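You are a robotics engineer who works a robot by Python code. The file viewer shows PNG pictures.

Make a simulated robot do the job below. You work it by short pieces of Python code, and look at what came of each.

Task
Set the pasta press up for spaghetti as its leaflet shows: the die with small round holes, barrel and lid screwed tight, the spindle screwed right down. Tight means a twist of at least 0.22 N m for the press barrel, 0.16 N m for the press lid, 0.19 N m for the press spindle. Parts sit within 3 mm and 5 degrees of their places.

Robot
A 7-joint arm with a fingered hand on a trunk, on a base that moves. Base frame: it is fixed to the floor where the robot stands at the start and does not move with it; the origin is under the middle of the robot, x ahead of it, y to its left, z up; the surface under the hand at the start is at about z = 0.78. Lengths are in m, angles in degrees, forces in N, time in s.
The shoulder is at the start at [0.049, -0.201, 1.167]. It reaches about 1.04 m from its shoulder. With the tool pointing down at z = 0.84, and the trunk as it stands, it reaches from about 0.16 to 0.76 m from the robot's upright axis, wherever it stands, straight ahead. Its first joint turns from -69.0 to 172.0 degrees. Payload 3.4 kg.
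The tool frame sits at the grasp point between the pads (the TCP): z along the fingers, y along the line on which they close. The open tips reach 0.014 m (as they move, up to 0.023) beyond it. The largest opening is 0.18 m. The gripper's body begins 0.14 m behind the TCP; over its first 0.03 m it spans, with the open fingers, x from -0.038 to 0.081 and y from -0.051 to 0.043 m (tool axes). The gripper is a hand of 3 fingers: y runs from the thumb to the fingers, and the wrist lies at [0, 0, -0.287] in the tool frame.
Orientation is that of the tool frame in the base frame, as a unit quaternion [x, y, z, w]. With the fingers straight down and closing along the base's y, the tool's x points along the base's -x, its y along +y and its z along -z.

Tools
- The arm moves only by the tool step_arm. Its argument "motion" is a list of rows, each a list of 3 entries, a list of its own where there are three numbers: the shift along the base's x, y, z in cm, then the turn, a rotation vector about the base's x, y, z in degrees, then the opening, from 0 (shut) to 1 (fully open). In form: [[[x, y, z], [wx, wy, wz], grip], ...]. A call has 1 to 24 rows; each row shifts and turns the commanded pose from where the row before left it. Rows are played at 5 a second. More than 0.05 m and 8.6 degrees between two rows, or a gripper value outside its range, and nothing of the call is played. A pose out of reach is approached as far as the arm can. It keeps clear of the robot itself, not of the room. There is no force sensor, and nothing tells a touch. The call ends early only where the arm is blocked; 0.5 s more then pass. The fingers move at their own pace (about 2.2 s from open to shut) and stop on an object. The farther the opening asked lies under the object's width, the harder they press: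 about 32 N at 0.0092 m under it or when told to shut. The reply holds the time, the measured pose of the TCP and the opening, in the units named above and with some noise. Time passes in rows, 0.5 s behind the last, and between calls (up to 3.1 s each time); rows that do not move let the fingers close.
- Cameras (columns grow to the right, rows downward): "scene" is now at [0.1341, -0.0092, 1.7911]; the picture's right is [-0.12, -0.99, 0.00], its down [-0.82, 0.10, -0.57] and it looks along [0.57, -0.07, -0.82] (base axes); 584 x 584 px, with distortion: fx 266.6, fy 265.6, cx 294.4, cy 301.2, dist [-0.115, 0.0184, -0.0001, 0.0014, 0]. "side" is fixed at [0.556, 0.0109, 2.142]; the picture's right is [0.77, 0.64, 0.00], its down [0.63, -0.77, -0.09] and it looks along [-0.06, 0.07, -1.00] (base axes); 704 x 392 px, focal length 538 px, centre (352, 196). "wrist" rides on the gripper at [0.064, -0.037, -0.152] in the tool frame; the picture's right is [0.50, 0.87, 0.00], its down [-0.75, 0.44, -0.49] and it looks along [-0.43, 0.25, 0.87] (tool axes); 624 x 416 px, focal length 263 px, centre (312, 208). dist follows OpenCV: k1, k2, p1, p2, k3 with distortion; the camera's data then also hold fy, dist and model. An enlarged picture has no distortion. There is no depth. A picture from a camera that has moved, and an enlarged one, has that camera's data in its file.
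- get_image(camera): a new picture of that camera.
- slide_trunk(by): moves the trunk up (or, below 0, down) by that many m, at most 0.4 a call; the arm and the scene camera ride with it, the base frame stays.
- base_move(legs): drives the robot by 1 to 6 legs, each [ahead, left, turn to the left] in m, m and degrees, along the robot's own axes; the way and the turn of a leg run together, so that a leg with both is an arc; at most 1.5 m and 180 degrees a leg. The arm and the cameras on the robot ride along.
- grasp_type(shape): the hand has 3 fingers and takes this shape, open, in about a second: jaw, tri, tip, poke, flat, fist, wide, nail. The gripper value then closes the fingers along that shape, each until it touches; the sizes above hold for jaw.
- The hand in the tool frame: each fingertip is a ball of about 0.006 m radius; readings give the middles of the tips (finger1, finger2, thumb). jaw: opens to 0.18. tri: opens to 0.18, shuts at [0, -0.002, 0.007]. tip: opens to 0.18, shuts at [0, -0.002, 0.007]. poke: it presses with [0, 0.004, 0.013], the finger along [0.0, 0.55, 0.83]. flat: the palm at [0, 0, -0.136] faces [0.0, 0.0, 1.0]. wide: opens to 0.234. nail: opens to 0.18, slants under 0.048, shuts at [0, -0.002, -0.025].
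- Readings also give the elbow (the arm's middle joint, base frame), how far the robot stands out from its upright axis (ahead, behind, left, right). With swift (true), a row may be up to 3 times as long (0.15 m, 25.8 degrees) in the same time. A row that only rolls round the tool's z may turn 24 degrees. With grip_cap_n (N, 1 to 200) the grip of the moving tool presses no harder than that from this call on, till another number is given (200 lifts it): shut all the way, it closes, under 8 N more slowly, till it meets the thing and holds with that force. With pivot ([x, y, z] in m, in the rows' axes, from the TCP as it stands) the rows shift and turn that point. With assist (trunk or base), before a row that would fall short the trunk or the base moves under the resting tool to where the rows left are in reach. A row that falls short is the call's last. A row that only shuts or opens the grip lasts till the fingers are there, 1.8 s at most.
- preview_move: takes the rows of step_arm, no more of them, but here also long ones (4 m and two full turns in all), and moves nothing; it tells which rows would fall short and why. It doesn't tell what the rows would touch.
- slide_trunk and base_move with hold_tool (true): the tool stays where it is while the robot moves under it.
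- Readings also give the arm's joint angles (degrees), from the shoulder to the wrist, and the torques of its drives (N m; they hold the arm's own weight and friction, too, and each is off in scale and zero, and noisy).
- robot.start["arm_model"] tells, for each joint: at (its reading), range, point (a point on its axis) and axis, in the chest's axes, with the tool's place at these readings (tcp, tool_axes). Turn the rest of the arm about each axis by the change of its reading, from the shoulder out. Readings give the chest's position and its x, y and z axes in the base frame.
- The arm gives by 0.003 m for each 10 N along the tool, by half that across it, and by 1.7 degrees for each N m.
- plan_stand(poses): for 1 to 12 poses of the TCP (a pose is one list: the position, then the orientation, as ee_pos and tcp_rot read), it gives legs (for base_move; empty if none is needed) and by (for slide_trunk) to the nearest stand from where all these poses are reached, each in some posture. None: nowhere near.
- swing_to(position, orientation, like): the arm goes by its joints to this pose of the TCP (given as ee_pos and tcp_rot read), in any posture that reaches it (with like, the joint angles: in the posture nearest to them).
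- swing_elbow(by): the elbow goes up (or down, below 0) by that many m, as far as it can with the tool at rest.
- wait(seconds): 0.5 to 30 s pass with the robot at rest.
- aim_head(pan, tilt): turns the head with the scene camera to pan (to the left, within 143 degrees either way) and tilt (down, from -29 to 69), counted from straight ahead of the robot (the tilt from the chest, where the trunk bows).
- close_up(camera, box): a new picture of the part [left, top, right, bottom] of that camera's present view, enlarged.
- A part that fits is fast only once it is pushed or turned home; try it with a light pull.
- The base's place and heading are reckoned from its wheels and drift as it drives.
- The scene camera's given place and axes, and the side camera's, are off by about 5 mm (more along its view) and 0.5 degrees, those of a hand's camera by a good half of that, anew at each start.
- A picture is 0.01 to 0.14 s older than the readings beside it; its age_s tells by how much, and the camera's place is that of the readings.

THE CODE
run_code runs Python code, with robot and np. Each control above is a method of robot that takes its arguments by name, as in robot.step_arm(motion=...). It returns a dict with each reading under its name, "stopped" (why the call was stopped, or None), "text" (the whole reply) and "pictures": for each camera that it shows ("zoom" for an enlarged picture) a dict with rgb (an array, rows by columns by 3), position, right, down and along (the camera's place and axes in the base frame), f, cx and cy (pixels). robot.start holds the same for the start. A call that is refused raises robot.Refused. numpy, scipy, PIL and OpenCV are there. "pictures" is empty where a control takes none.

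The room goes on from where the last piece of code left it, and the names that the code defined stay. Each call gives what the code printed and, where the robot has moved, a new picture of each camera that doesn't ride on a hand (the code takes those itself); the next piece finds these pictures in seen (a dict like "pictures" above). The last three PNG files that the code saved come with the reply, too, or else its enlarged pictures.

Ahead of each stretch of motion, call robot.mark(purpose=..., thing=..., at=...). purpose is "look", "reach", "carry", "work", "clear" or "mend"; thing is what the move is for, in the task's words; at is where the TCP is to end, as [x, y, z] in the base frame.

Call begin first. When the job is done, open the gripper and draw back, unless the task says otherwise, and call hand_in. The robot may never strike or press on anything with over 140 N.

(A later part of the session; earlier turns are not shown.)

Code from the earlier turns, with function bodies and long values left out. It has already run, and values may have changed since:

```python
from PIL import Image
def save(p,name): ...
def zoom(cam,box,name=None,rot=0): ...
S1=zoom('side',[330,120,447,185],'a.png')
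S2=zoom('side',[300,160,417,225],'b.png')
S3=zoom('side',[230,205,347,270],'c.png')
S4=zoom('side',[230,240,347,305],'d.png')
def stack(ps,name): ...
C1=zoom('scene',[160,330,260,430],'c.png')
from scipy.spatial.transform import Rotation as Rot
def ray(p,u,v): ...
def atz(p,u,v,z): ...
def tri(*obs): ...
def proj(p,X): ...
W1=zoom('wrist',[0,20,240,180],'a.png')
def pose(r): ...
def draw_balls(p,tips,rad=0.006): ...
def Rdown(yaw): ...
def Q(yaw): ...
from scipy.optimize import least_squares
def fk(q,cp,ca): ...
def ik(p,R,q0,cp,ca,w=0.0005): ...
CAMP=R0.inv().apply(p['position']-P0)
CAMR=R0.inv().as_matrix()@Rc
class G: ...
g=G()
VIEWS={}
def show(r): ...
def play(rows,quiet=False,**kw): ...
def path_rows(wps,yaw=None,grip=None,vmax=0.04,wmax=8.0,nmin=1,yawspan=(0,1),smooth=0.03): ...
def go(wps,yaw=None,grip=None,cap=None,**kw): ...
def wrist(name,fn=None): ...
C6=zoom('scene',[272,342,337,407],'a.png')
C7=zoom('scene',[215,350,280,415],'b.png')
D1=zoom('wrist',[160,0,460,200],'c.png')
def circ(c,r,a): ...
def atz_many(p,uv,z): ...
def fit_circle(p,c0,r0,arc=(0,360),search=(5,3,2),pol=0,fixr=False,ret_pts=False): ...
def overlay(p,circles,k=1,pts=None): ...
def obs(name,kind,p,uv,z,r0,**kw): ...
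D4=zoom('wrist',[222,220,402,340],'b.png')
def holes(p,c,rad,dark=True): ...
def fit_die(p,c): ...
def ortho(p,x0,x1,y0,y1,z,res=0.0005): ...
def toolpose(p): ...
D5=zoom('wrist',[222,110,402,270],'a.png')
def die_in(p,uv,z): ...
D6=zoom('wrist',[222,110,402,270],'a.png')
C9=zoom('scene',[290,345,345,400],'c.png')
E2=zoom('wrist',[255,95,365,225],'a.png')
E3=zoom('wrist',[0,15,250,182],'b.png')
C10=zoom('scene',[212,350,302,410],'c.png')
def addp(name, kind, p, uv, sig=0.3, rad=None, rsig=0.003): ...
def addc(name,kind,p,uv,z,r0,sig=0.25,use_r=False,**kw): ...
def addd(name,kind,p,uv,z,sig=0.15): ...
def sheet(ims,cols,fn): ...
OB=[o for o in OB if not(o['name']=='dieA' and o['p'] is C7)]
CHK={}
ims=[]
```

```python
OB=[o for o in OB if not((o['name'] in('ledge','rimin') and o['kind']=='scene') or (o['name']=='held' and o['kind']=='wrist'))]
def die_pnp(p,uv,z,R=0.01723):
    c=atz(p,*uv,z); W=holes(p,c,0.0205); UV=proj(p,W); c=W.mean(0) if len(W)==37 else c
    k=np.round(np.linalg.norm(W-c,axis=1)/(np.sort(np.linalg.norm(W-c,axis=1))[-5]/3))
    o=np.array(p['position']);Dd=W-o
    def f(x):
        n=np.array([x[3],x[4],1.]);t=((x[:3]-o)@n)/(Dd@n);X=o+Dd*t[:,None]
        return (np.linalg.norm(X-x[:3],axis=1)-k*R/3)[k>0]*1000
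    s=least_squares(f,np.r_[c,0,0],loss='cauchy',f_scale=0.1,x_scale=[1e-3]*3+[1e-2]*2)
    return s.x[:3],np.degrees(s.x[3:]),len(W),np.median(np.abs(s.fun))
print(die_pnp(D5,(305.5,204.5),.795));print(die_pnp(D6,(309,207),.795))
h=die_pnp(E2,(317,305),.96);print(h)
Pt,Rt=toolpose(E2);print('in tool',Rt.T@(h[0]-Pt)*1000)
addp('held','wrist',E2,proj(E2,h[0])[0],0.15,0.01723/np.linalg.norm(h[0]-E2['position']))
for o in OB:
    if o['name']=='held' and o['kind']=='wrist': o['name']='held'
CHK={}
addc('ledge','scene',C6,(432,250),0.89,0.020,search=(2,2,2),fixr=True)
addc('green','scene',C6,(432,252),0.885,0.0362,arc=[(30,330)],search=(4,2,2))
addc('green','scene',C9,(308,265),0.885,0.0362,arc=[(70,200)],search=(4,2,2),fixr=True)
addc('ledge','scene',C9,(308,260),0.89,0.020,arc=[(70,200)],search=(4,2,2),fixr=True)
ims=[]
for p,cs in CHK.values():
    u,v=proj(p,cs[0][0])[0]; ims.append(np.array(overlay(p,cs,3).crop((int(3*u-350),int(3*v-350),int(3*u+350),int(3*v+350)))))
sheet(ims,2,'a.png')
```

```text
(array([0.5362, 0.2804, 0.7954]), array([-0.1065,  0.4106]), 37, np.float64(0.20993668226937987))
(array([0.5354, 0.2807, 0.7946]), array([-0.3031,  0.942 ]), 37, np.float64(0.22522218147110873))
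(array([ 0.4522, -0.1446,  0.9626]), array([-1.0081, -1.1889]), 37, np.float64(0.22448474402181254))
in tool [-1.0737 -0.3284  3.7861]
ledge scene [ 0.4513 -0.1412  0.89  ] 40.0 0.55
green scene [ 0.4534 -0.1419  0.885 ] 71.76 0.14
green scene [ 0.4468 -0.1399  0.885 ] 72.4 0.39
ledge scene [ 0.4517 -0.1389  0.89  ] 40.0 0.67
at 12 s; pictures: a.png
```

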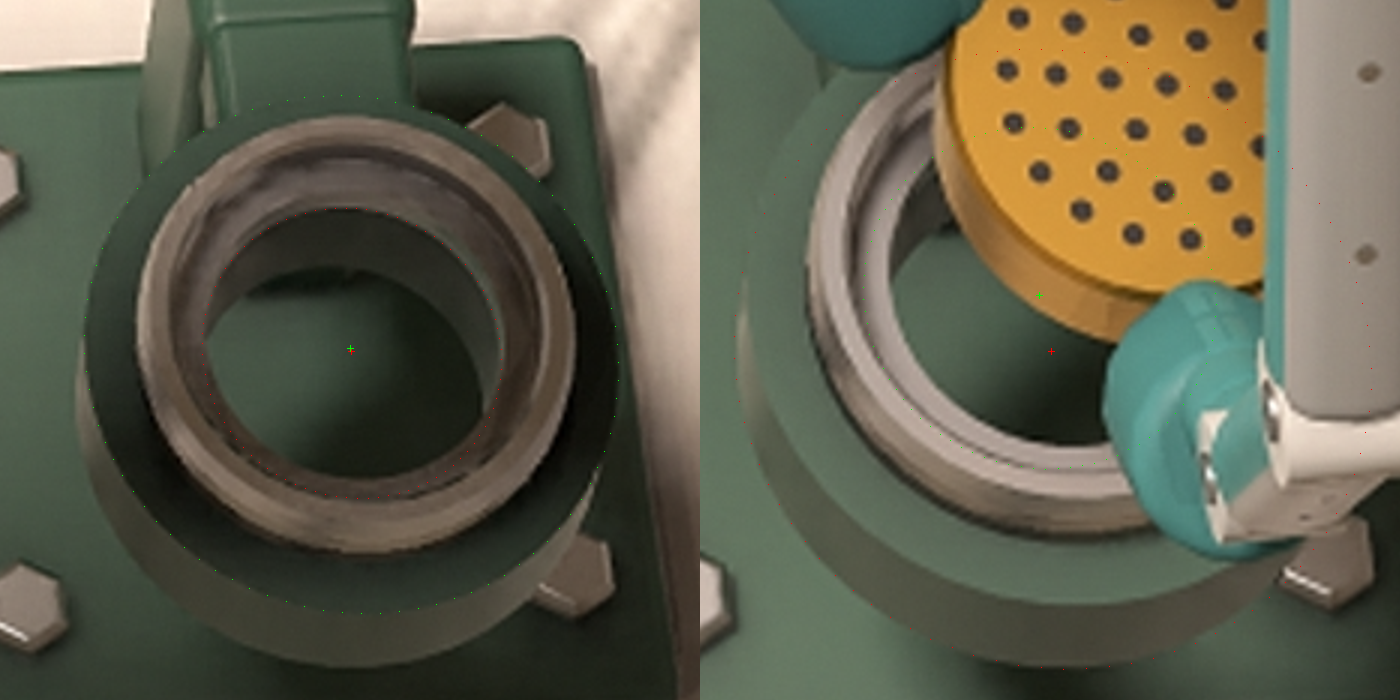

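```python
OB=[o for o in OB if not((o['name']=='ledge' and o['kind']=='scene') or (o['name']=='green' and o['p'] is C9))]
CHK={}
addc('green','scene',C9,(315,251),0.885,0.0359,arc=[(70,200)],search=(3,2,2),fixr=True)
def camR(p): 
    M=np.c_[p['right'],p['down'],p['along']];U,_,V=np.linalg.svd(M);return U@V
def vkey(o): return (o['kind'],)+tuple(np.round(o['p']['position'],3)) if o['kind']!='side' else ('side',)
class BA: pass
ba=BA()
def solve_ba(extra=None,verbose=True):
    names=sorted({o['name'] for o in OB});views=sorted({vkey(o) for o in OB});kinds=['wrist','scene','side']
    rn=sorted({o['name'] for o in OB if o['rad']})
    X0=[]
    for n in names:
        os_=[o for o in OB if o['name']==n]; X0.append(tri(*[(o['p'],*o['uv']) for o in os_])[0] if len({vkey(o) for o in os_})>1 else atz(os_[0]['p'],*os_[0]['uv'],0.9))
    X0=np.array(X0)
    r0=[np.mean([o['rad']*np.linalg.norm(X0[names.index(n)]-o['p']['position']) for o in OB if o['name']==n and o['rad']]) for n in rn]
    nv=len(views);x0=np.r_[np.zeros(18+6*nv),X0.ravel()*1000,np.array(r0)*1000]
    sm={'wrist':[2,2,2.5,.3,.3,.3],'scene':[4,4,6,.5,.5,.5],'side':[4,4,6,.5,.5,.5]}
    sv={'wrist':[.7,.7,.7,.15,.15,.15],'scene':[.5,.5,.5,.04,.04,.04],'side':[.01]*3+[.001]*3}
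    pre=[(kinds.index(o['kind']),views.index(vkey(o)),names.index(o['name']),camR(o['p']),np.array(o['p']['position'])*1000,np.array([(o['uv'][0]-o['p']['cx'])/o['p']['f'],(o['uv'][1]-o['p']['cy'])/o['p']['f'],1])) for o in OB]
    def f(x,det=False):
        M=x[:18].reshape(3,6);V=x[18:18+6*nv].reshape(nv,6);X=x[18+6*nv:18+6*nv+3*len(names)].reshape(-1,3);RR=x[18+6*nv+3*len(names):]
        out=[];dd=[]
        for o,(k,v,n,Rc,pos,d) in zip(OB,pre):
            e=M[k]+V[v];Xc=Rot.from_rotvec(e[3:],degrees=True).inv().apply(Rc.T@(X[n]-pos)-e[:3])
            res=Xc[:2]-d[:2]*Xc[2];out+=list(res/o['sig']);dd.append(res)
            if o['rad']: out.append((o['rad']*np.linalg.norm(Xc)/RR[rn.index(o['name'])]-1)/o['rsig'])
        for k in range(3): out+=list(M[k]/sm[kinds[k]])
        for v in range(nv): out+=list(V[v]/sv[views[v][0]])
        for n in rn:
            if n in('dieA','dieB','held') and n!='dieA': out.append((RR[rn.index(n)]-RR[rn.index('dieA')])/0.005)
        P=dict(zip(names,X))
        out.append((P['dieA'][2]-P['dieB'][2])/0.2);out.append((P['dieA'][2]-P['die4'][2])/0.3);out.append((P['boltA'][2]-P['boltB'][2])/0.3)
        for a,b in [('plk','pld'),('ledge','green'),('rimin','green')]: out+=list((P[a][:2]-P[b][:2])/0.2)
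        # the tool's axis as the fingertips show it (tool point [0,0,7.6] mm appears 1.8 left, 0.5 up, 1.2 farther)
        e=M[0];T=CAMR.T@(np.array([0,0,7.6])-CAMP*1000);Xc=Rot.from_rotvec(e[3:],degrees=True).inv().apply(T-e[:3])
        out+=[(Xc[0]/Xc[2]*T[2]-T[0]+1.8)/0.6,(Xc[1]/Xc[2]*T[2]-T[1]+0.5)/0.6,(Xc[2]-T[2]-1.2)/1.2]
        if extra: out+=list(extra(P))
        return (dd,M,V,P,RR) if det else np.array(out)
    s=least_squares(f,x0,loss='soft_l1',f_scale=2)
    dd,M,V,P,RR=f(s.x,True);cov=np.linalg.inv(s.jac.T@s.jac);sd=np.sqrt(np.diag(cov))
    ba.M=dict(zip(kinds,M));ba.V=dict(zip(views,V));ba.P={k:v/1000 for k,v in P.items()};ba.R=dict(zip(rn,RR))
    if verbose:
        print('cost',s.cost);[print(k,M[i].round(2),sd[6*i:6*i+6].round(2)) for i,k in enumerate(kinds)]
        for v in views: print(v[0],np.array(v[1:]),ba.V[v].round(2))
        for i,n in enumerate(names): print(n,P[n].round(1),sd[18+6*nv+3*i:18+6*nv+3*i+3].round(1),'dia',round(2*ba.R.get(n,0),2),[ (o['kind'][:2],float(np.linalg.norm(d).round(2))) for o,d in zip(OB,dd) if o['name']==n])
solve_ba()
```

```text
green scene [ 0.4527 -0.1358  0.885 ] 71.8 1.47
cost 73.79776542933749
wrist [ 0.68 -0.1  -0.69 -0.27  0.27  0.16] [0.67 0.71 1.   0.16 0.15 0.16]
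scene [ 2.67 -3.75 -4.2   0.13 -0.29 -0.29] [2.65 2.73 2.73 0.16 0.16 0.16]
side [0.79 1.19 5.78 0.01 0.04 0.24] [3.26 3.31 2.97 0.15 0.14 0.16]
scene [ 0.134 -0.017  1.792] [ 0.27 -0.21 -0.51 -0.   -0.01 -0.02]
scene [ 0.134 -0.009  1.791] [-0.08 -0.07  0.    0.01 -0.01  0.  ]
scene [ 0.135 -0.011  1.791] [-0.14  0.23  0.47 -0.01  0.01  0.01]
side [] [0. 0. 0. 0. 0. 0.]
wrist [0.277 0.245 1.258] [-0.27  0.09 -0.09 -0.09 -0.19  0.12]
wrist [0.457 0.126 1.053] [-0.07  0.07  0.2  -0.06  0.03 -0.05]
wrist [0.458 0.128 0.965] [ 0.35 -0.2   0.04  0.04  0.06 -0.02]
wrist [0.498 0.217 0.952] [-0.11  0.04  0.1  -0.01 -0.02 -0.  ]
wrist [ 0.526 -0.146  1.119] [-0.16  0.23 -0.09  0.01  0.1  -0.  ]
bar [462.6 -21.6 883. ] [0.6 0.6 1.4] dia 0 [('si', 0.26), ('sc', 0.25), ('sc', 0.27), ('wr', 0.2), ('wr', 0.05)]
boltA [ 457.3 -101.1  798.7] [0.9 0.8 1.8] dia 0 [('si', 0.33), ('sc', 0.37), ('sc', 0.35), ('wr', 0.3)]
boltB [ 522.4 -104.   798.7] [0.9 0.8 1.8] dia 0 [('si', 0.19), ('sc', 0.18), ('sc', 0.57), ('wr', 0.82)]
die4 [419.1 230.5 796.8] [0.8 0.9 1.4] dia 0 [('sc', 0.38), ('si', 0.25), ('wr', 0.19), ('sc', 0.12)]
dieA [498.  192.8 796.8] [0.7 0.7 1.4] dia 34.29 [('si', 0.06), ('wr', 0.04), ('wr', 0.54), ('sc', 0.11), ('sc', 0.27)]
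dieB [535.1 281.1 796.8] [0.8 0.8 1.4] dia 34.29 [('wr', 0.01), ('wr', 0.07), ('si', 0.04)]
green [ 455.4 -140.7  893.6] [0.9 0.8 1.5] dia 71.76 [('si', 0.09), ('wr', 0.05), ('sc', 0.61), ('sc', 5.16)]
held [ 452.2 -146.1  964.6] [0.8 0.8 1.3] dia 34.29 [('sc', 0.5), ('wr', 0.1)]
ledge [ 455.6 -140.8  900.8] [0.9 0.8 1.6] dia 39.71 [('si', 0.15), ('wr', 0.27)]
lidb [455.9  97.8 818.3] [0.6 0.7 1.4] dia 0 [('wr', 0.24), ('sc', 0.13), ('si', 0.08), ('wr', 0.09), ('sc', 0.21)]
pld [534.2  86.1 804. ] [0.6 0.6 1.5] dia 0 [('wr', 0.2), ('sc', 0.13), ('si', 0.23), ('wr', 0.12), ('sc', 0.29)]
plk [534.2  86.1 819.4] [0.6 0.6 1.4] dia 0 [('wr', 0.53), ('sc', 0.27), ('si', 0.09), ('wr', 0.07), ('sc', 0.09)]
rimin [ 455.3 -140.8  902.3] [0.9 0.8 1.7] dia 50.34 [('si', 0.46), ('wr', 0.47)]
at 12 s; pictures: none, as the robot has not moved
```

```python
OB=[o for o in OB if not(o['name']=='green' and o['p'] is C9)]
def corr(p,kind):
    """picture with the fitted mount offset put in"""
    e=ba.M[kind];Rc=camR(p);q=dict(p);R2=Rc@Rot.from_rotvec(e[3:],degrees=True).as_matrix()
    q['position']=np.array(p['position'])+Rc@e[:3]/1000;q['right'],q['down'],q['along']=R2.T;return q
r=go([[0.4580,-0.1398,0.9205]],vmax=0.015)
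G1=zoom('wrist',[255,110,365,230],'a.png');print(toolpose(G1)[0])
G2=zoom('scene',[297,350,341,394],'b.png')
print(die_pnp(corr(G1,'wrist'),(317,278),0.92))
```

```text
t 13.5 pos [ 0.4575 -0.1408  0.9206] err mm [-0.5 -1.   0.1] rot err [-0.11  0.03 -0.27] w 0.0432 stopped None
  q [92.7, 49.9, -79.1, 133.9, 94.7, -97.8, -155.6] tau [15.46, -0.65, 10.79, -0.93, -1.26, 0.42, -0.05]
  tips [[0.0234, 0.0141, 0.0064], [-0.0237, 0.0146, 0.0064], [0.0001, -0.0245, 0.006]]
[ 0.4566 -0.1407  0.9206]
(array([ 0.4555, -0.1417,  0.9178]), array([-0.4978, -0.7581]), 37, np.float64(0.22560504452865618))
at 13 s; pictures: scene, side, a.png, b.png
```

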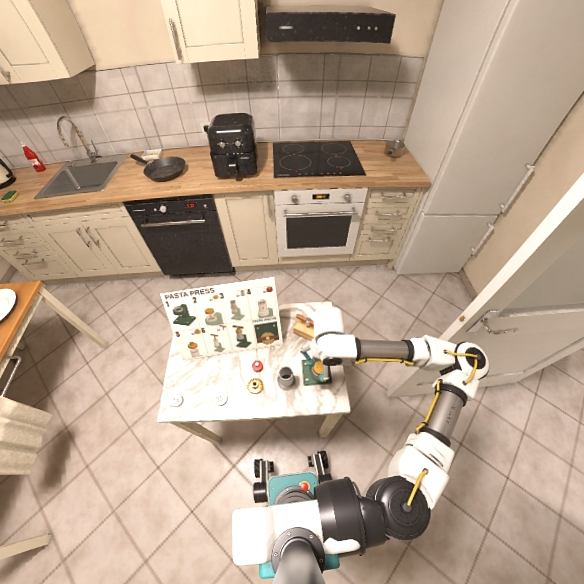

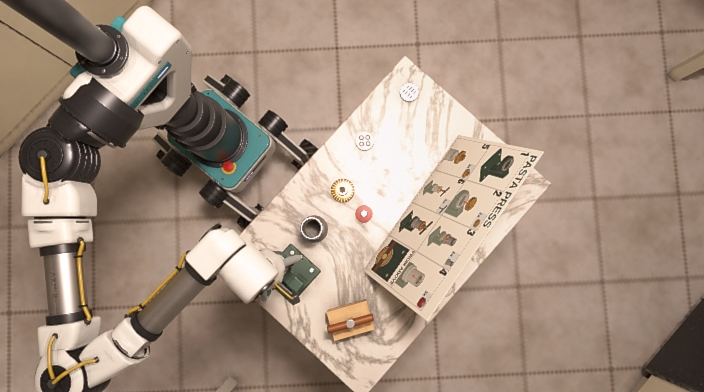

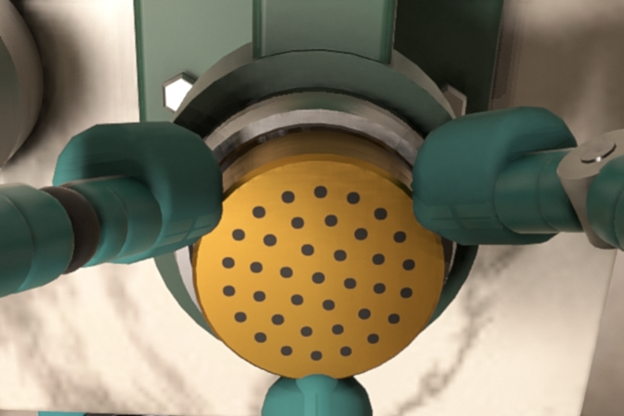

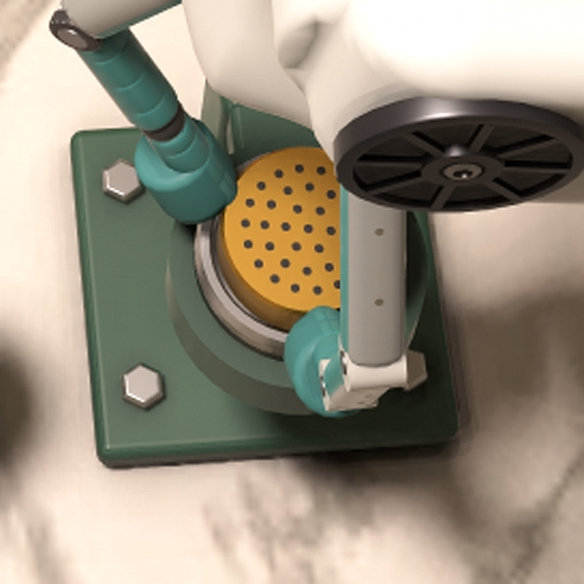

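```python
q=corr(G1,'wrist')
a=fit_circle(q,[0.4554,-0.1408,0.8936],0.0359,arc=[(-45,45),(85,115),(-115,-85)],search=(5,3,2));print('green',a)
o=q['position'];print('green by size',o+(a[0]-o)*0.03588/a[1])
h=die_pnp(q,(317,278),0.92);print(h)
b=fit_circle(q,h[0]-[0,0,0.013],0.0235,arc=(-45,45),search=(4,3,2),fixr=True);print(b)
overlay(q,[a[:2],(a[0]+[0,0,0.009],0.0252),(a[0]+[0,0,0.009],0.0295),(h[0]-[0,0,0.013],0.0235)],2).save('a.png')
q2=corr(G2,'scene')
overlay(q2,[(ba.P['green'],0.0359),(ba.P['rimin'],0.0252),(ba.P['rimin'],0.0295),(h[0]-[0,0,0.013],0.0235),(h[0],0.023)],2).save('b.png')
```

```text
green (array([ 0.4565, -0.141 ,  0.8936]), np.float64(0.035674029247974214), np.float64(0.22884921682160375))
green by size [ 0.456  -0.141   0.8926]
(array([ 0.4555, -0.1417,  0.9178]), array([-0.4978, -0.7581]), 37, np.float64(0.22560504452865618))
(array([ 0.4564, -0.1415,  0.9048]), 0.0235, np.float64(0.19371537456953572))
at 13 s; pictures: a.png, b.png
```

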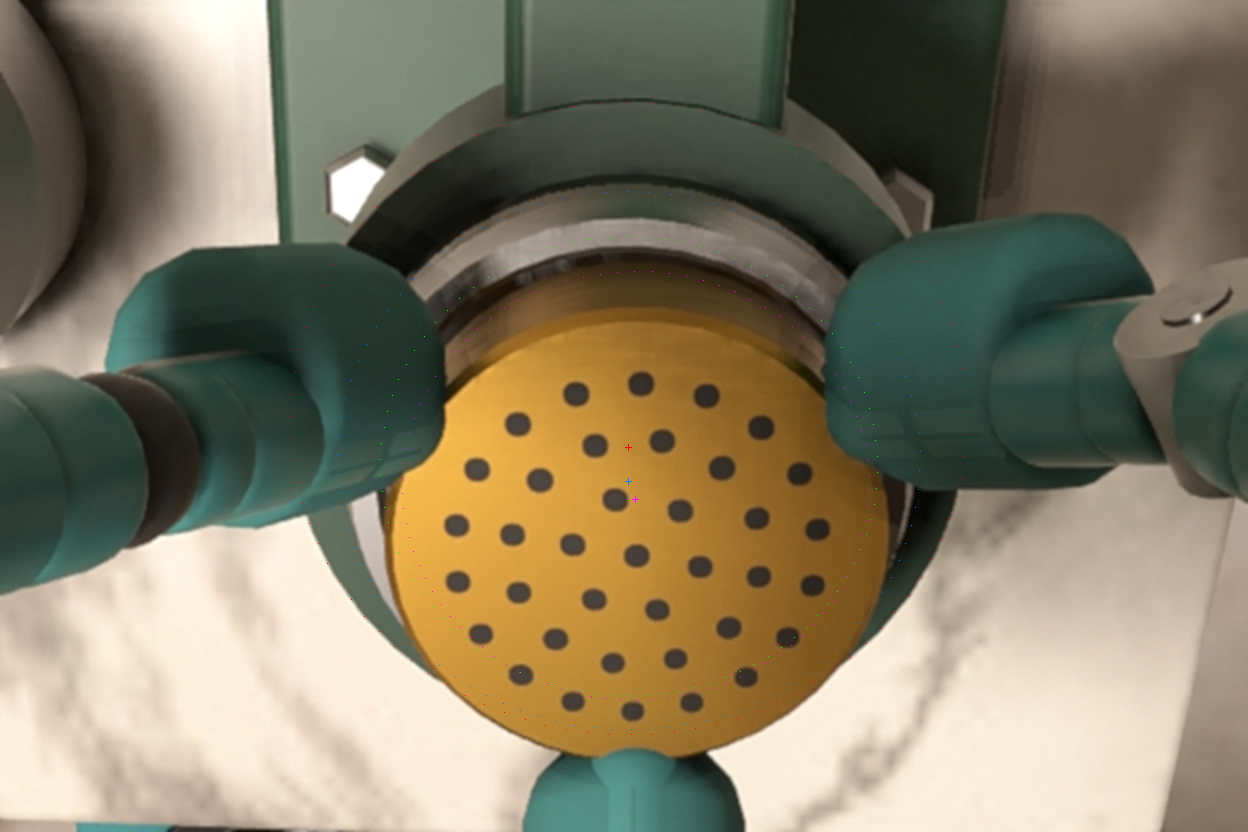

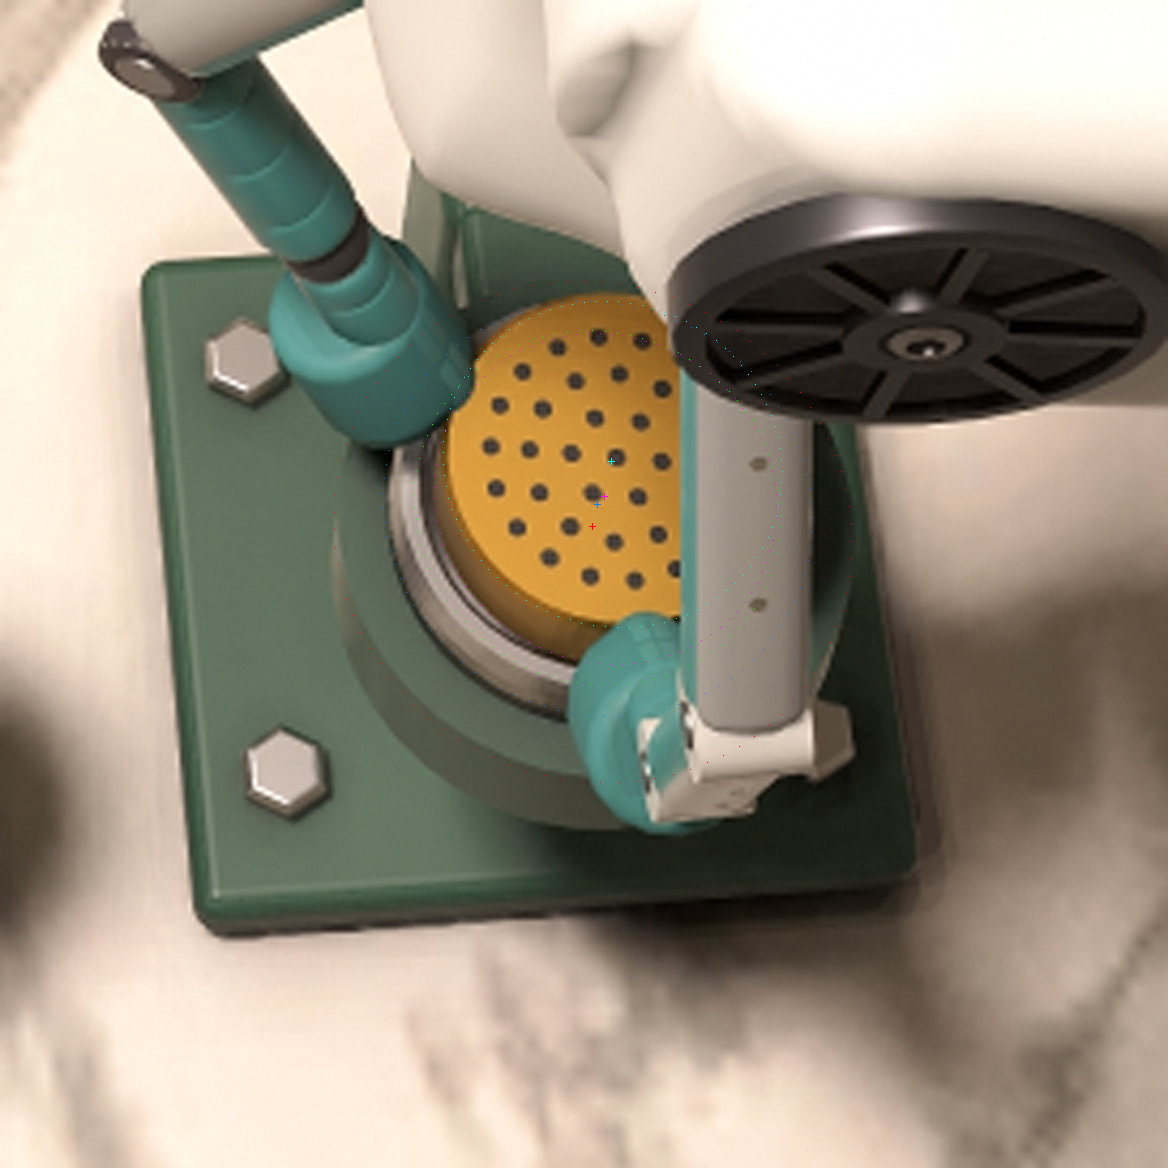

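```python
r=go([[0.4581,-0.1392,0.9145]],vmax=0.003)
G1=zoom('wrist',[255,110,365,230],'a.png');print(toolpose(G1)[0])
G2=zoom('scene',[297,350,341,394],'b.png')
q=corr(G1,'wrist')
a=fit_circle(q,[0.456,-0.141,0.8926],0.0359,arc=[(-45,45),(85,115),(-115,-85)],search=(5,3,2));o=q['position'];print('green',a,o+(a[0]-o)*0.03588/a[1])
print(die_pnp(q,(317,278),0.914))
```

```text
t 14.2 pos [ 0.459  -0.1394  0.9177] err mm [ 0.9 -0.2  3.2] rot err [ 0.14  0.08 -0.27] w 0.0433 stopped None
  q [92.4, 50.0, -79.3, 133.9, 94.2, -97.6, -155.7] tau [13.81, -1.49, 9.02, -1.55, -1.19, 0.38, -0.2]
  tips [[0.0234, 0.0141, 0.0064], [-0.0237, 0.0146, 0.0064], [0.0001, -0.0245, 0.006]]
[ 0.4562 -0.14    0.918 ]
green (array([ 0.4553, -0.1403,  0.8926]), np.float64(0.035863326119389166), np.float64(0.23160037733565791)) [ 0.4553 -0.1403  0.8925]
(array([ 0.4551, -0.141 ,  0.9152]), array([-0.534 , -0.7278]), 37, np.float64(0.22161401243309814))
at 14 s; pictures: scene, side, a.png, b.png
```

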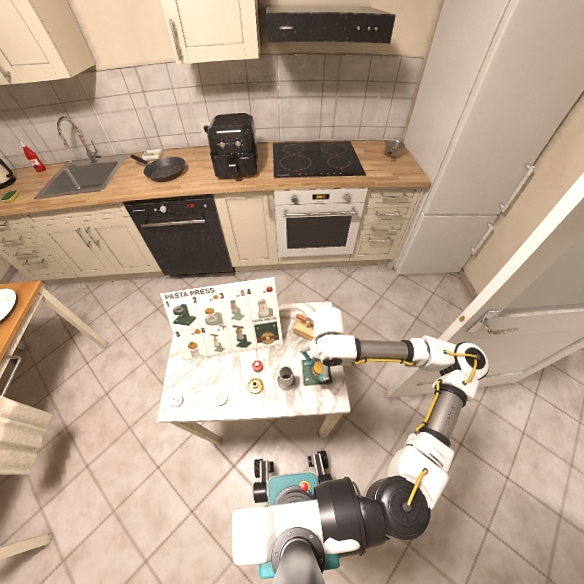

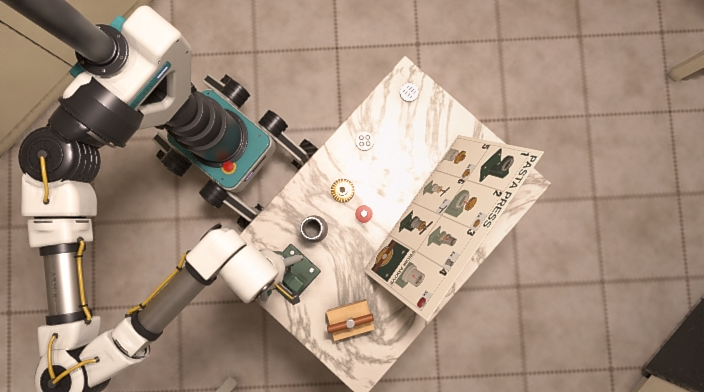

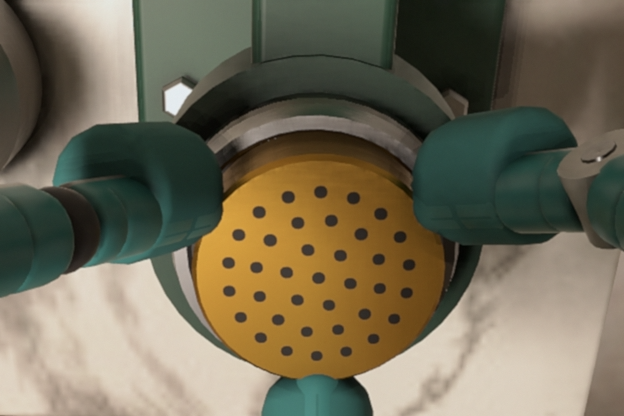

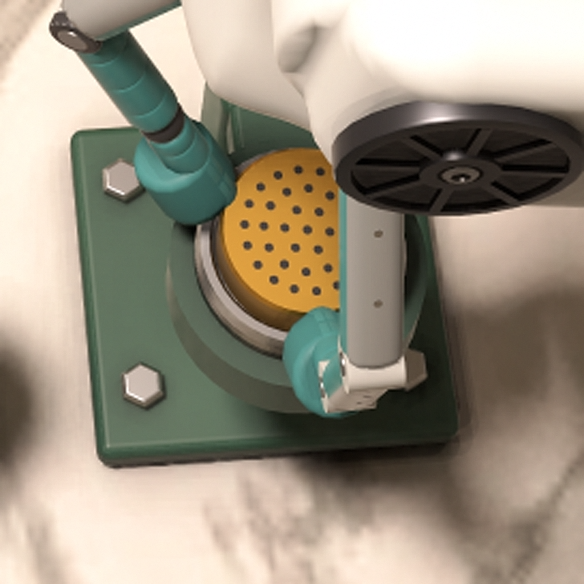

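```python
robot.mark(purpose='clear',thing='die with small round holes',at=[0.458,-0.139,0.935])
rows=[[[0,0,0.15],[0,0,0],0.30],[[0,0,0.05],[0,0,0],0.36],[[0,0,0.1],[0,0,0],0.42],[[0,0,0.6],[0,0,0],0.42],[[0,0,1.2],[0,0,0],0.42]]
r=play(rows)
G1=zoom('wrist',[255,100,365,220],'a.png');print(toolpose(G1)[0])
G2=zoom('scene',[297,350,341,394],'b.png')
q=corr(G1,'wrist')
a=fit_circle(q,[0.4555,-0.1405,0.8926],0.0359,arc=[(-45,45),(85,150),(-150,-85)],search=(6,3,2));o=q['position'];print('green',a,o+(a[0]-o)*0.03588/a[1])
print(die_pnp(q,proj(q,[0.4553,-0.141,0.914])[0],0.914))
```

```text
t 16.5 pos [ 0.458  -0.1404  0.9363] err mm [-0.1 -1.2  0.8] rot err [ 0.11 -0.03 -0.27] w 0.0751 stopped None
  q [94.0, 49.7, -77.8, 133.6, 96.7, -98.9, -155.5] tau [15.58, -1.71, 11.38, -1.97, -1.01, 0.18, -0.12]
  tips [[0.0383, 0.0227, 0.0067], [-0.0381, 0.0226, 0.0072], [0.0001, -0.0444, 0.0073]]
[ 0.4559 -0.1414  0.9367]
green (array([ 0.4546, -0.1423,  0.8926]), np.float64(0.036083809396288836), np.float64(0.2415679412460338)) [ 0.4551 -0.1423  0.8937]
(array([ 0.4555, -0.1425,  0.9144]), array([0.0299, 0.1771]), 37, np.float64(0.22273555673109174))
at 16 s; pictures: scene, side, a.png, b.png
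```

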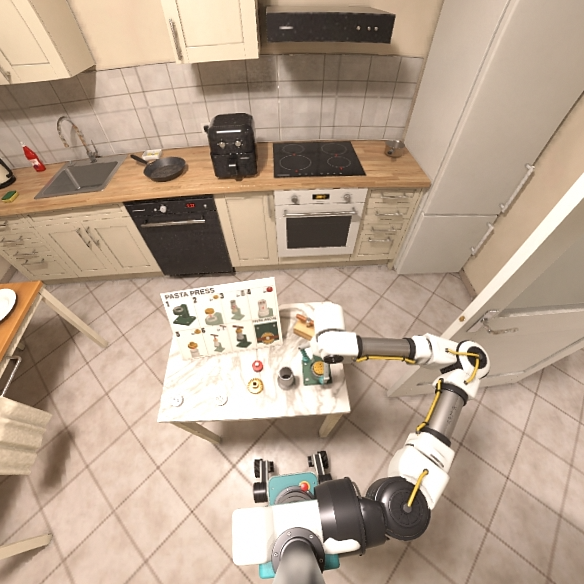

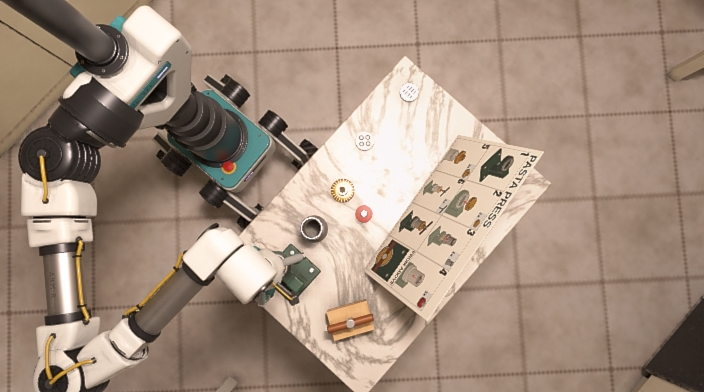

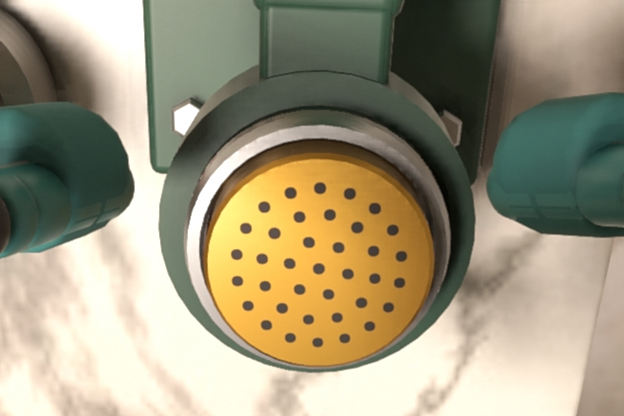

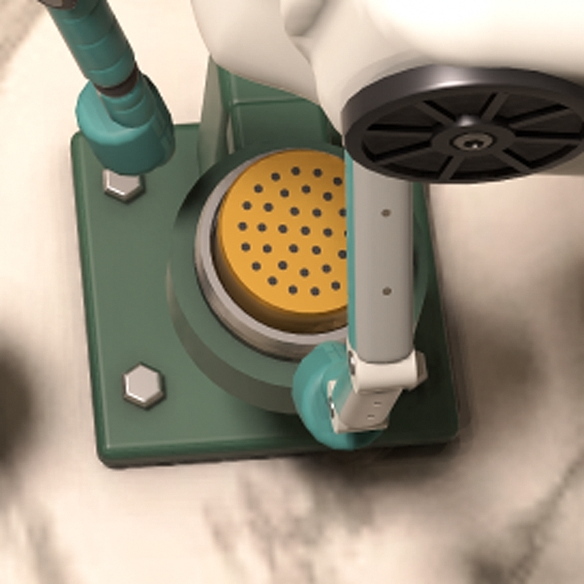

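```python
print([l for l in g.last['text'].split('\n') if 'allow' in l])
q=corr(E3,'wrist');B=ba.P['bar']
a=fit_circle(q,[B[0],B[1],0.806],0.034,arc=(-120,40),search=(10,4,2));print(a)
b=fit_circle(q,[B[0],B[1],0.784],0.034,arc=(-130,-20),search=(10,4,2));print(b)
overlay(q,[([B[0],B[1],z],r) for z,r in [(0.784,0.034),(0.808,0.034),(0.808,0.026),(0.883,0.026),(0.873,0.026)]],2).save('a.png')
for rows in ([[[0,0,-0.03],[0,0,-24],0.42]],[[[0.02,0,0],[0,0,-24],0.42]]):
    try: print(robot.preview_move(motion=rows)['text'])
    except Exception as e: print(e)
robot.mark(purpose='reach',thing='press barrel',at=[0.464,-0.0212,0.855])
r=go([[0.464,-0.0212,0.9355],[0.464,-0.0212,0.855]],yaw=158,vmax=0.03,smooth=0.03)
H1=zoom('wrist',[222,90,402,270],'b.png');print(toolpose(H1)[0])
q=corr(H1,'wrist');a=fit_circle(q,B,0.023,search=(12,4,2),pol=1);print(a)
```

```text
["joints allow a turn about the tool's z of: [330.0, -10.0]"]
(array([ 0.4627, -0.0208,  0.806 ]), np.float64(0.03385336995638298), np.float64(0.16078278414284625))
(array([ 0.4637, -0.018 ,  0.784 ]), np.float64(0.03705718247373235), np.float64(0.5309401245354676))
every row is in reach
fingertips at the last pose, as now bent (base frame): [[0.462, -0.183, 0.929], [0.417, -0.122, 0.929], [0.493, -0.114, 0.929]]
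every row is in reach
fingertips at the last pose, as now bent (base frame): [[0.462, -0.183, 0.929], [0.418, -0.122, 0.929], [0.493, -0.114, 0.929]]
t 18.7 pos [ 0.4629 -0.0225  0.8563] err mm [-1.1 -1.3  1.3] rot err [-0.05  0.36  0.1 ] w 0.0751 stopped None
  q [89.2, 32.3, -86.7, 126.9, 85.7, -93.3, -153.7] tau [17.49, -1.55, 10.86, -0.4, -1.2, 0.39, -0.11]
  tips [[0.0383, 0.0227, 0.0067], [-0.0381, 0.0226, 0.0072], [0.0001, -0.0444, 0.0073]]
[ 0.4623 -0.0217  0.8569]
(array([ 0.4625, -0.0206,  0.883 ]), np.float64(0.023970558458323386), np.float64(0.9317653447046927))
at 19 s; pictures: scene, side, a.png, b.png
```

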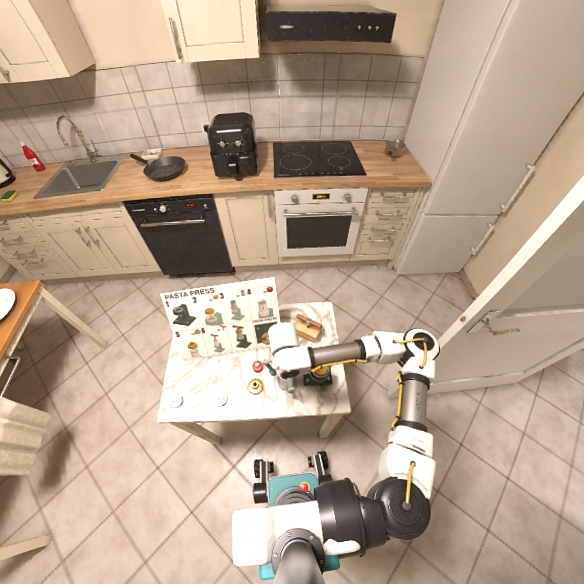

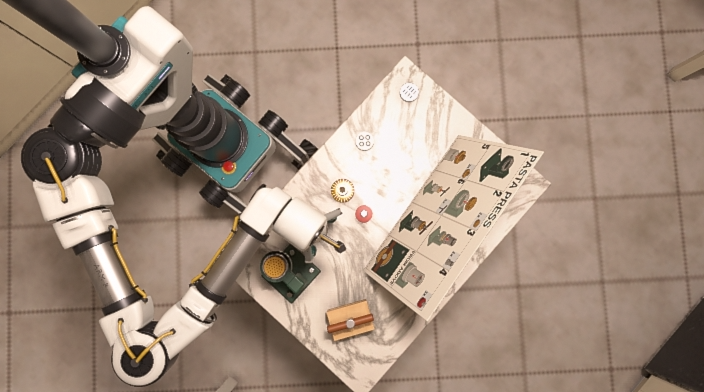

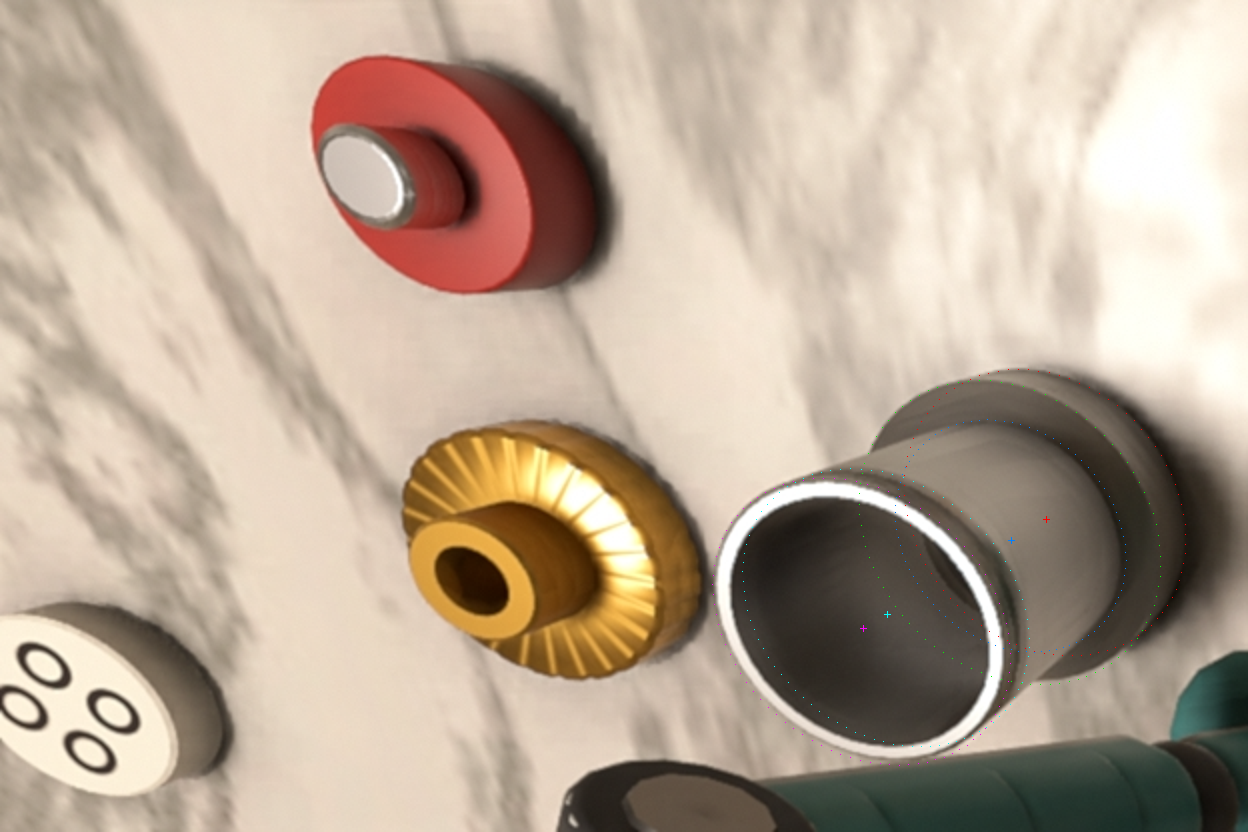

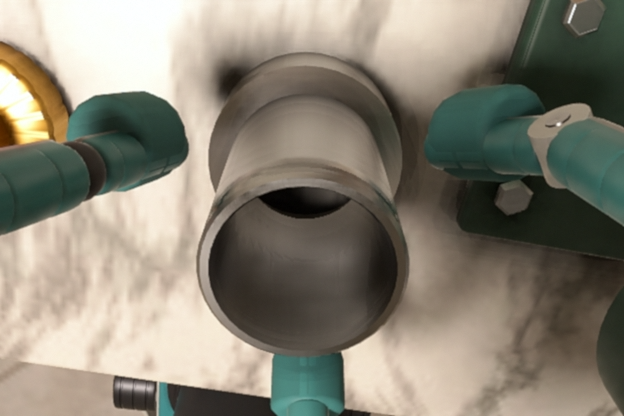

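```python
r=play([[[-0.02,0.07,0],[0,0,0],0.0]],grip_cap_n=14)
r=play([[[0,0,0],[0,0,0],0.0]]) if r['width']>0.054 else r
H2=zoom('wrist',[222,90,402,270],'b.png');print(toolpose(H2)[0])
def barrel_fit(p,z,show_=None):
    q=corr(p,'wrist');Pt,Rt=toolpose(p);B=np.array([Pt[0],Pt[1],z]);ca=(g.yaw+210)
    a=fit_circle(q,B,0.023,search=(14,5,2),pol=1);o=q['position'];top=o+(a[0]-o)*0.0228/a[1]
    b=fit_circle(q,[top[0],top[1],top[2]-0.077],0.0338,arc=[(ca-90,ca-35),(ca+35,ca+90)],search=(8,3,2));col=o+(b[0]-o)*0.0338/b[1]
    print('top',a,top,'\ncollar',b,col);print('in tool: top',(Rt.T@(top-Pt)*1000).round(1),'collar',(Rt.T@(b[0]-Pt)*1000).round(1))
    if show_: overlay(q,[a[:2],b[:2]],2).save(show_)
    return top,b[0]
barrel_fit(H2,0.883,'a.png')
```

```text
t 20.3 pos [ 0.4627 -0.0217  0.8557] err mm [-1.1 -1.2  0.7] rot err [-0.05  0.36  0.1 ] w 0.0471 stopped None
  q [89.1, 32.2, -86.7, 127.0, 85.6, -93.3, -153.6] tau [17.2, -0.34, 11.03, -0.36, -0.99, -0.1, -0.11]
  tips [[0.026, 0.0158, 0.0071], [-0.0254, 0.0147, 0.0073], [-0.0001, -0.0292, 0.007]]
[ 0.4613 -0.0212  0.8568]
top (array([ 0.4617, -0.0219,  0.883 ]), np.float64(0.024056644987135643), np.float64(0.8893254786981986)) [ 0.4656 -0.0213  0.8896] 
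collar (array([ 0.4646, -0.0212,  0.8126]), np.float64(0.03306462635212601), np.float64(0.23948083382618057)) [ 0.463  -0.0215  0.8082]
in tool: top [  3.8  -1.4 -32.8] collar [ 3.2 -1.3 44.2]
at 20 s; pictures: scene, side, b.png, a.png
```

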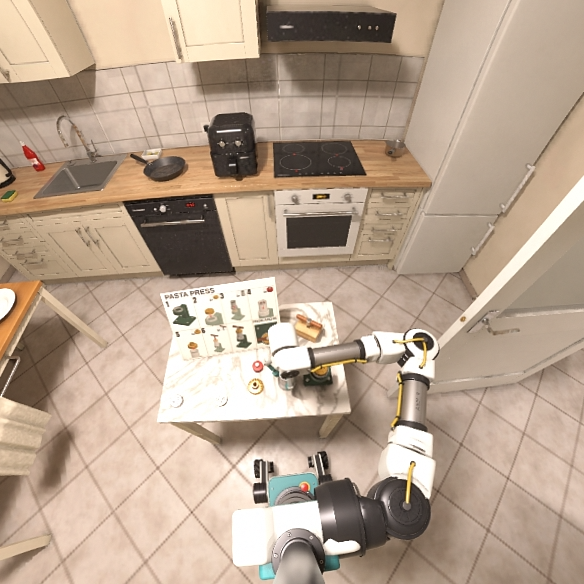

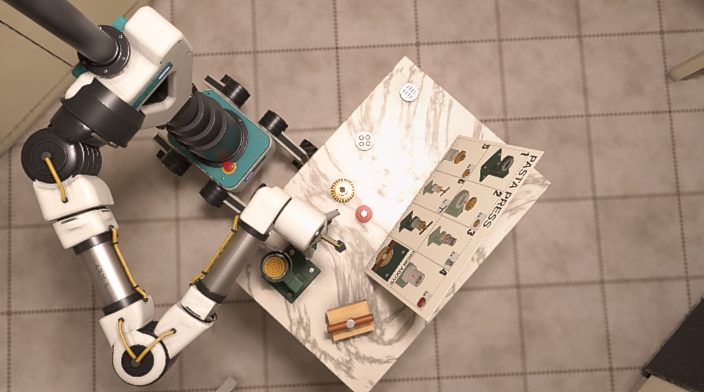

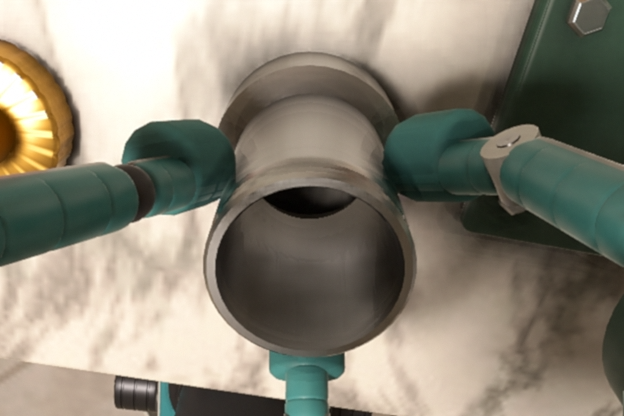

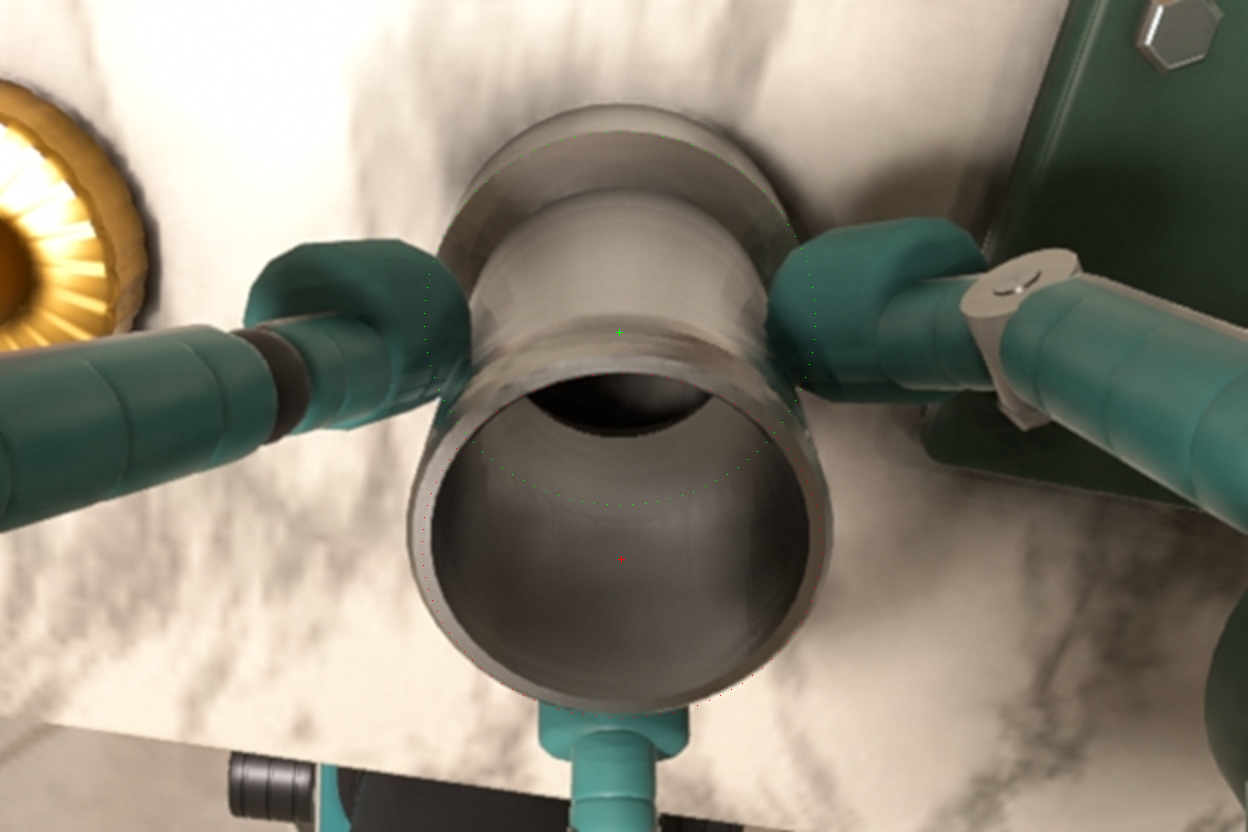

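```python
def barrel_fit(p,show_=None,uv=(310,270)):
    q=corr(p,'wrist');Pt,Rt=toolpose(p);ca=(g.yaw+210);o=q['position']
    a=fit_circle(q,atz(q,*uv,Pt[2]+0.026),0.0228,search=(4,3,2),pol=1);top=o+(a[0]-o)*0.0228/a[1]
    b=fit_circle(q,[top[0],top[1],top[2]-0.076],0.0338,arc=[(ca-60,ca+60)],search=(4,3,2),fixr=True)
    print('top',a,top,'\ncollar',b);print('in tool: top',(Rt.T@(top-Pt)*1000).round(1),'collar',(Rt.T@(b[0]-Pt)*1000).round(1))
    if show_: overlay(q,[a[:2],b[:2]],2).save(show_)
    return top,b[0]
barrel_fit(H2)
robot.mark(purpose='carry',thing='press barrel',at=[0.457,-0.140,0.972])
r=go([[0.463,-0.026,1.003],[0.4572,-0.1403,1.003]],vmax=0.035,smooth=0.035)
H3=zoom('wrist',[222,90,402,270]);print(toolpose(H3)[0])
barrel_fit(H3,'a.png')
G2=zoom('scene',[295,345,350,400],'b.png')
```

```text
top (array([ 0.463 , -0.0215,  0.8828]), np.float64(0.0227828651869883), np.float64(0.22889704891654333)) [ 0.4629 -0.0215  0.8827] 
collar (array([ 0.4627, -0.0215,  0.8067]), 0.0338, np.float64(0.2140839429108108))
in tool: top [  1.4  -0.3 -25.9] collar [ 1.6 -0.4 50.1]
t 22.7 pos [ 0.4571 -0.1422  1.0041] err mm [-0.1 -1.9  1.1] rot err [0.07 0.34 0.1 ] w 0.0471 stopped None
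  q [99.9, 48.3, -72.1, 130.5, 106.5, -104.1, -163.3] tau [17.34, -2.26, 12.07, -3.48, -1.48, 0.08, -0.08]
  tips [[0.026, 0.0158, 0.0071], [-0.0254, 0.0147, 0.0073], [0.0005, -0.0281, 0.0061]]
[ 0.4553 -0.1405  1.0042]
top (array([ 0.4568, -0.1419,  1.0302]), np.float64(0.022721941200557174), np.float64(0.2317623543846325)) [ 0.4565 -0.1419  1.0298] 
collar (array([ 0.4566, -0.1411,  0.9538]), 0.0338, np.float64(0.21778813493778854))
in tool: top [  1.6   0.8 -25.6] collar [ 1.7 -0.  50.4]
at 23 s; pictures: scene, side, a.png, b.png
```

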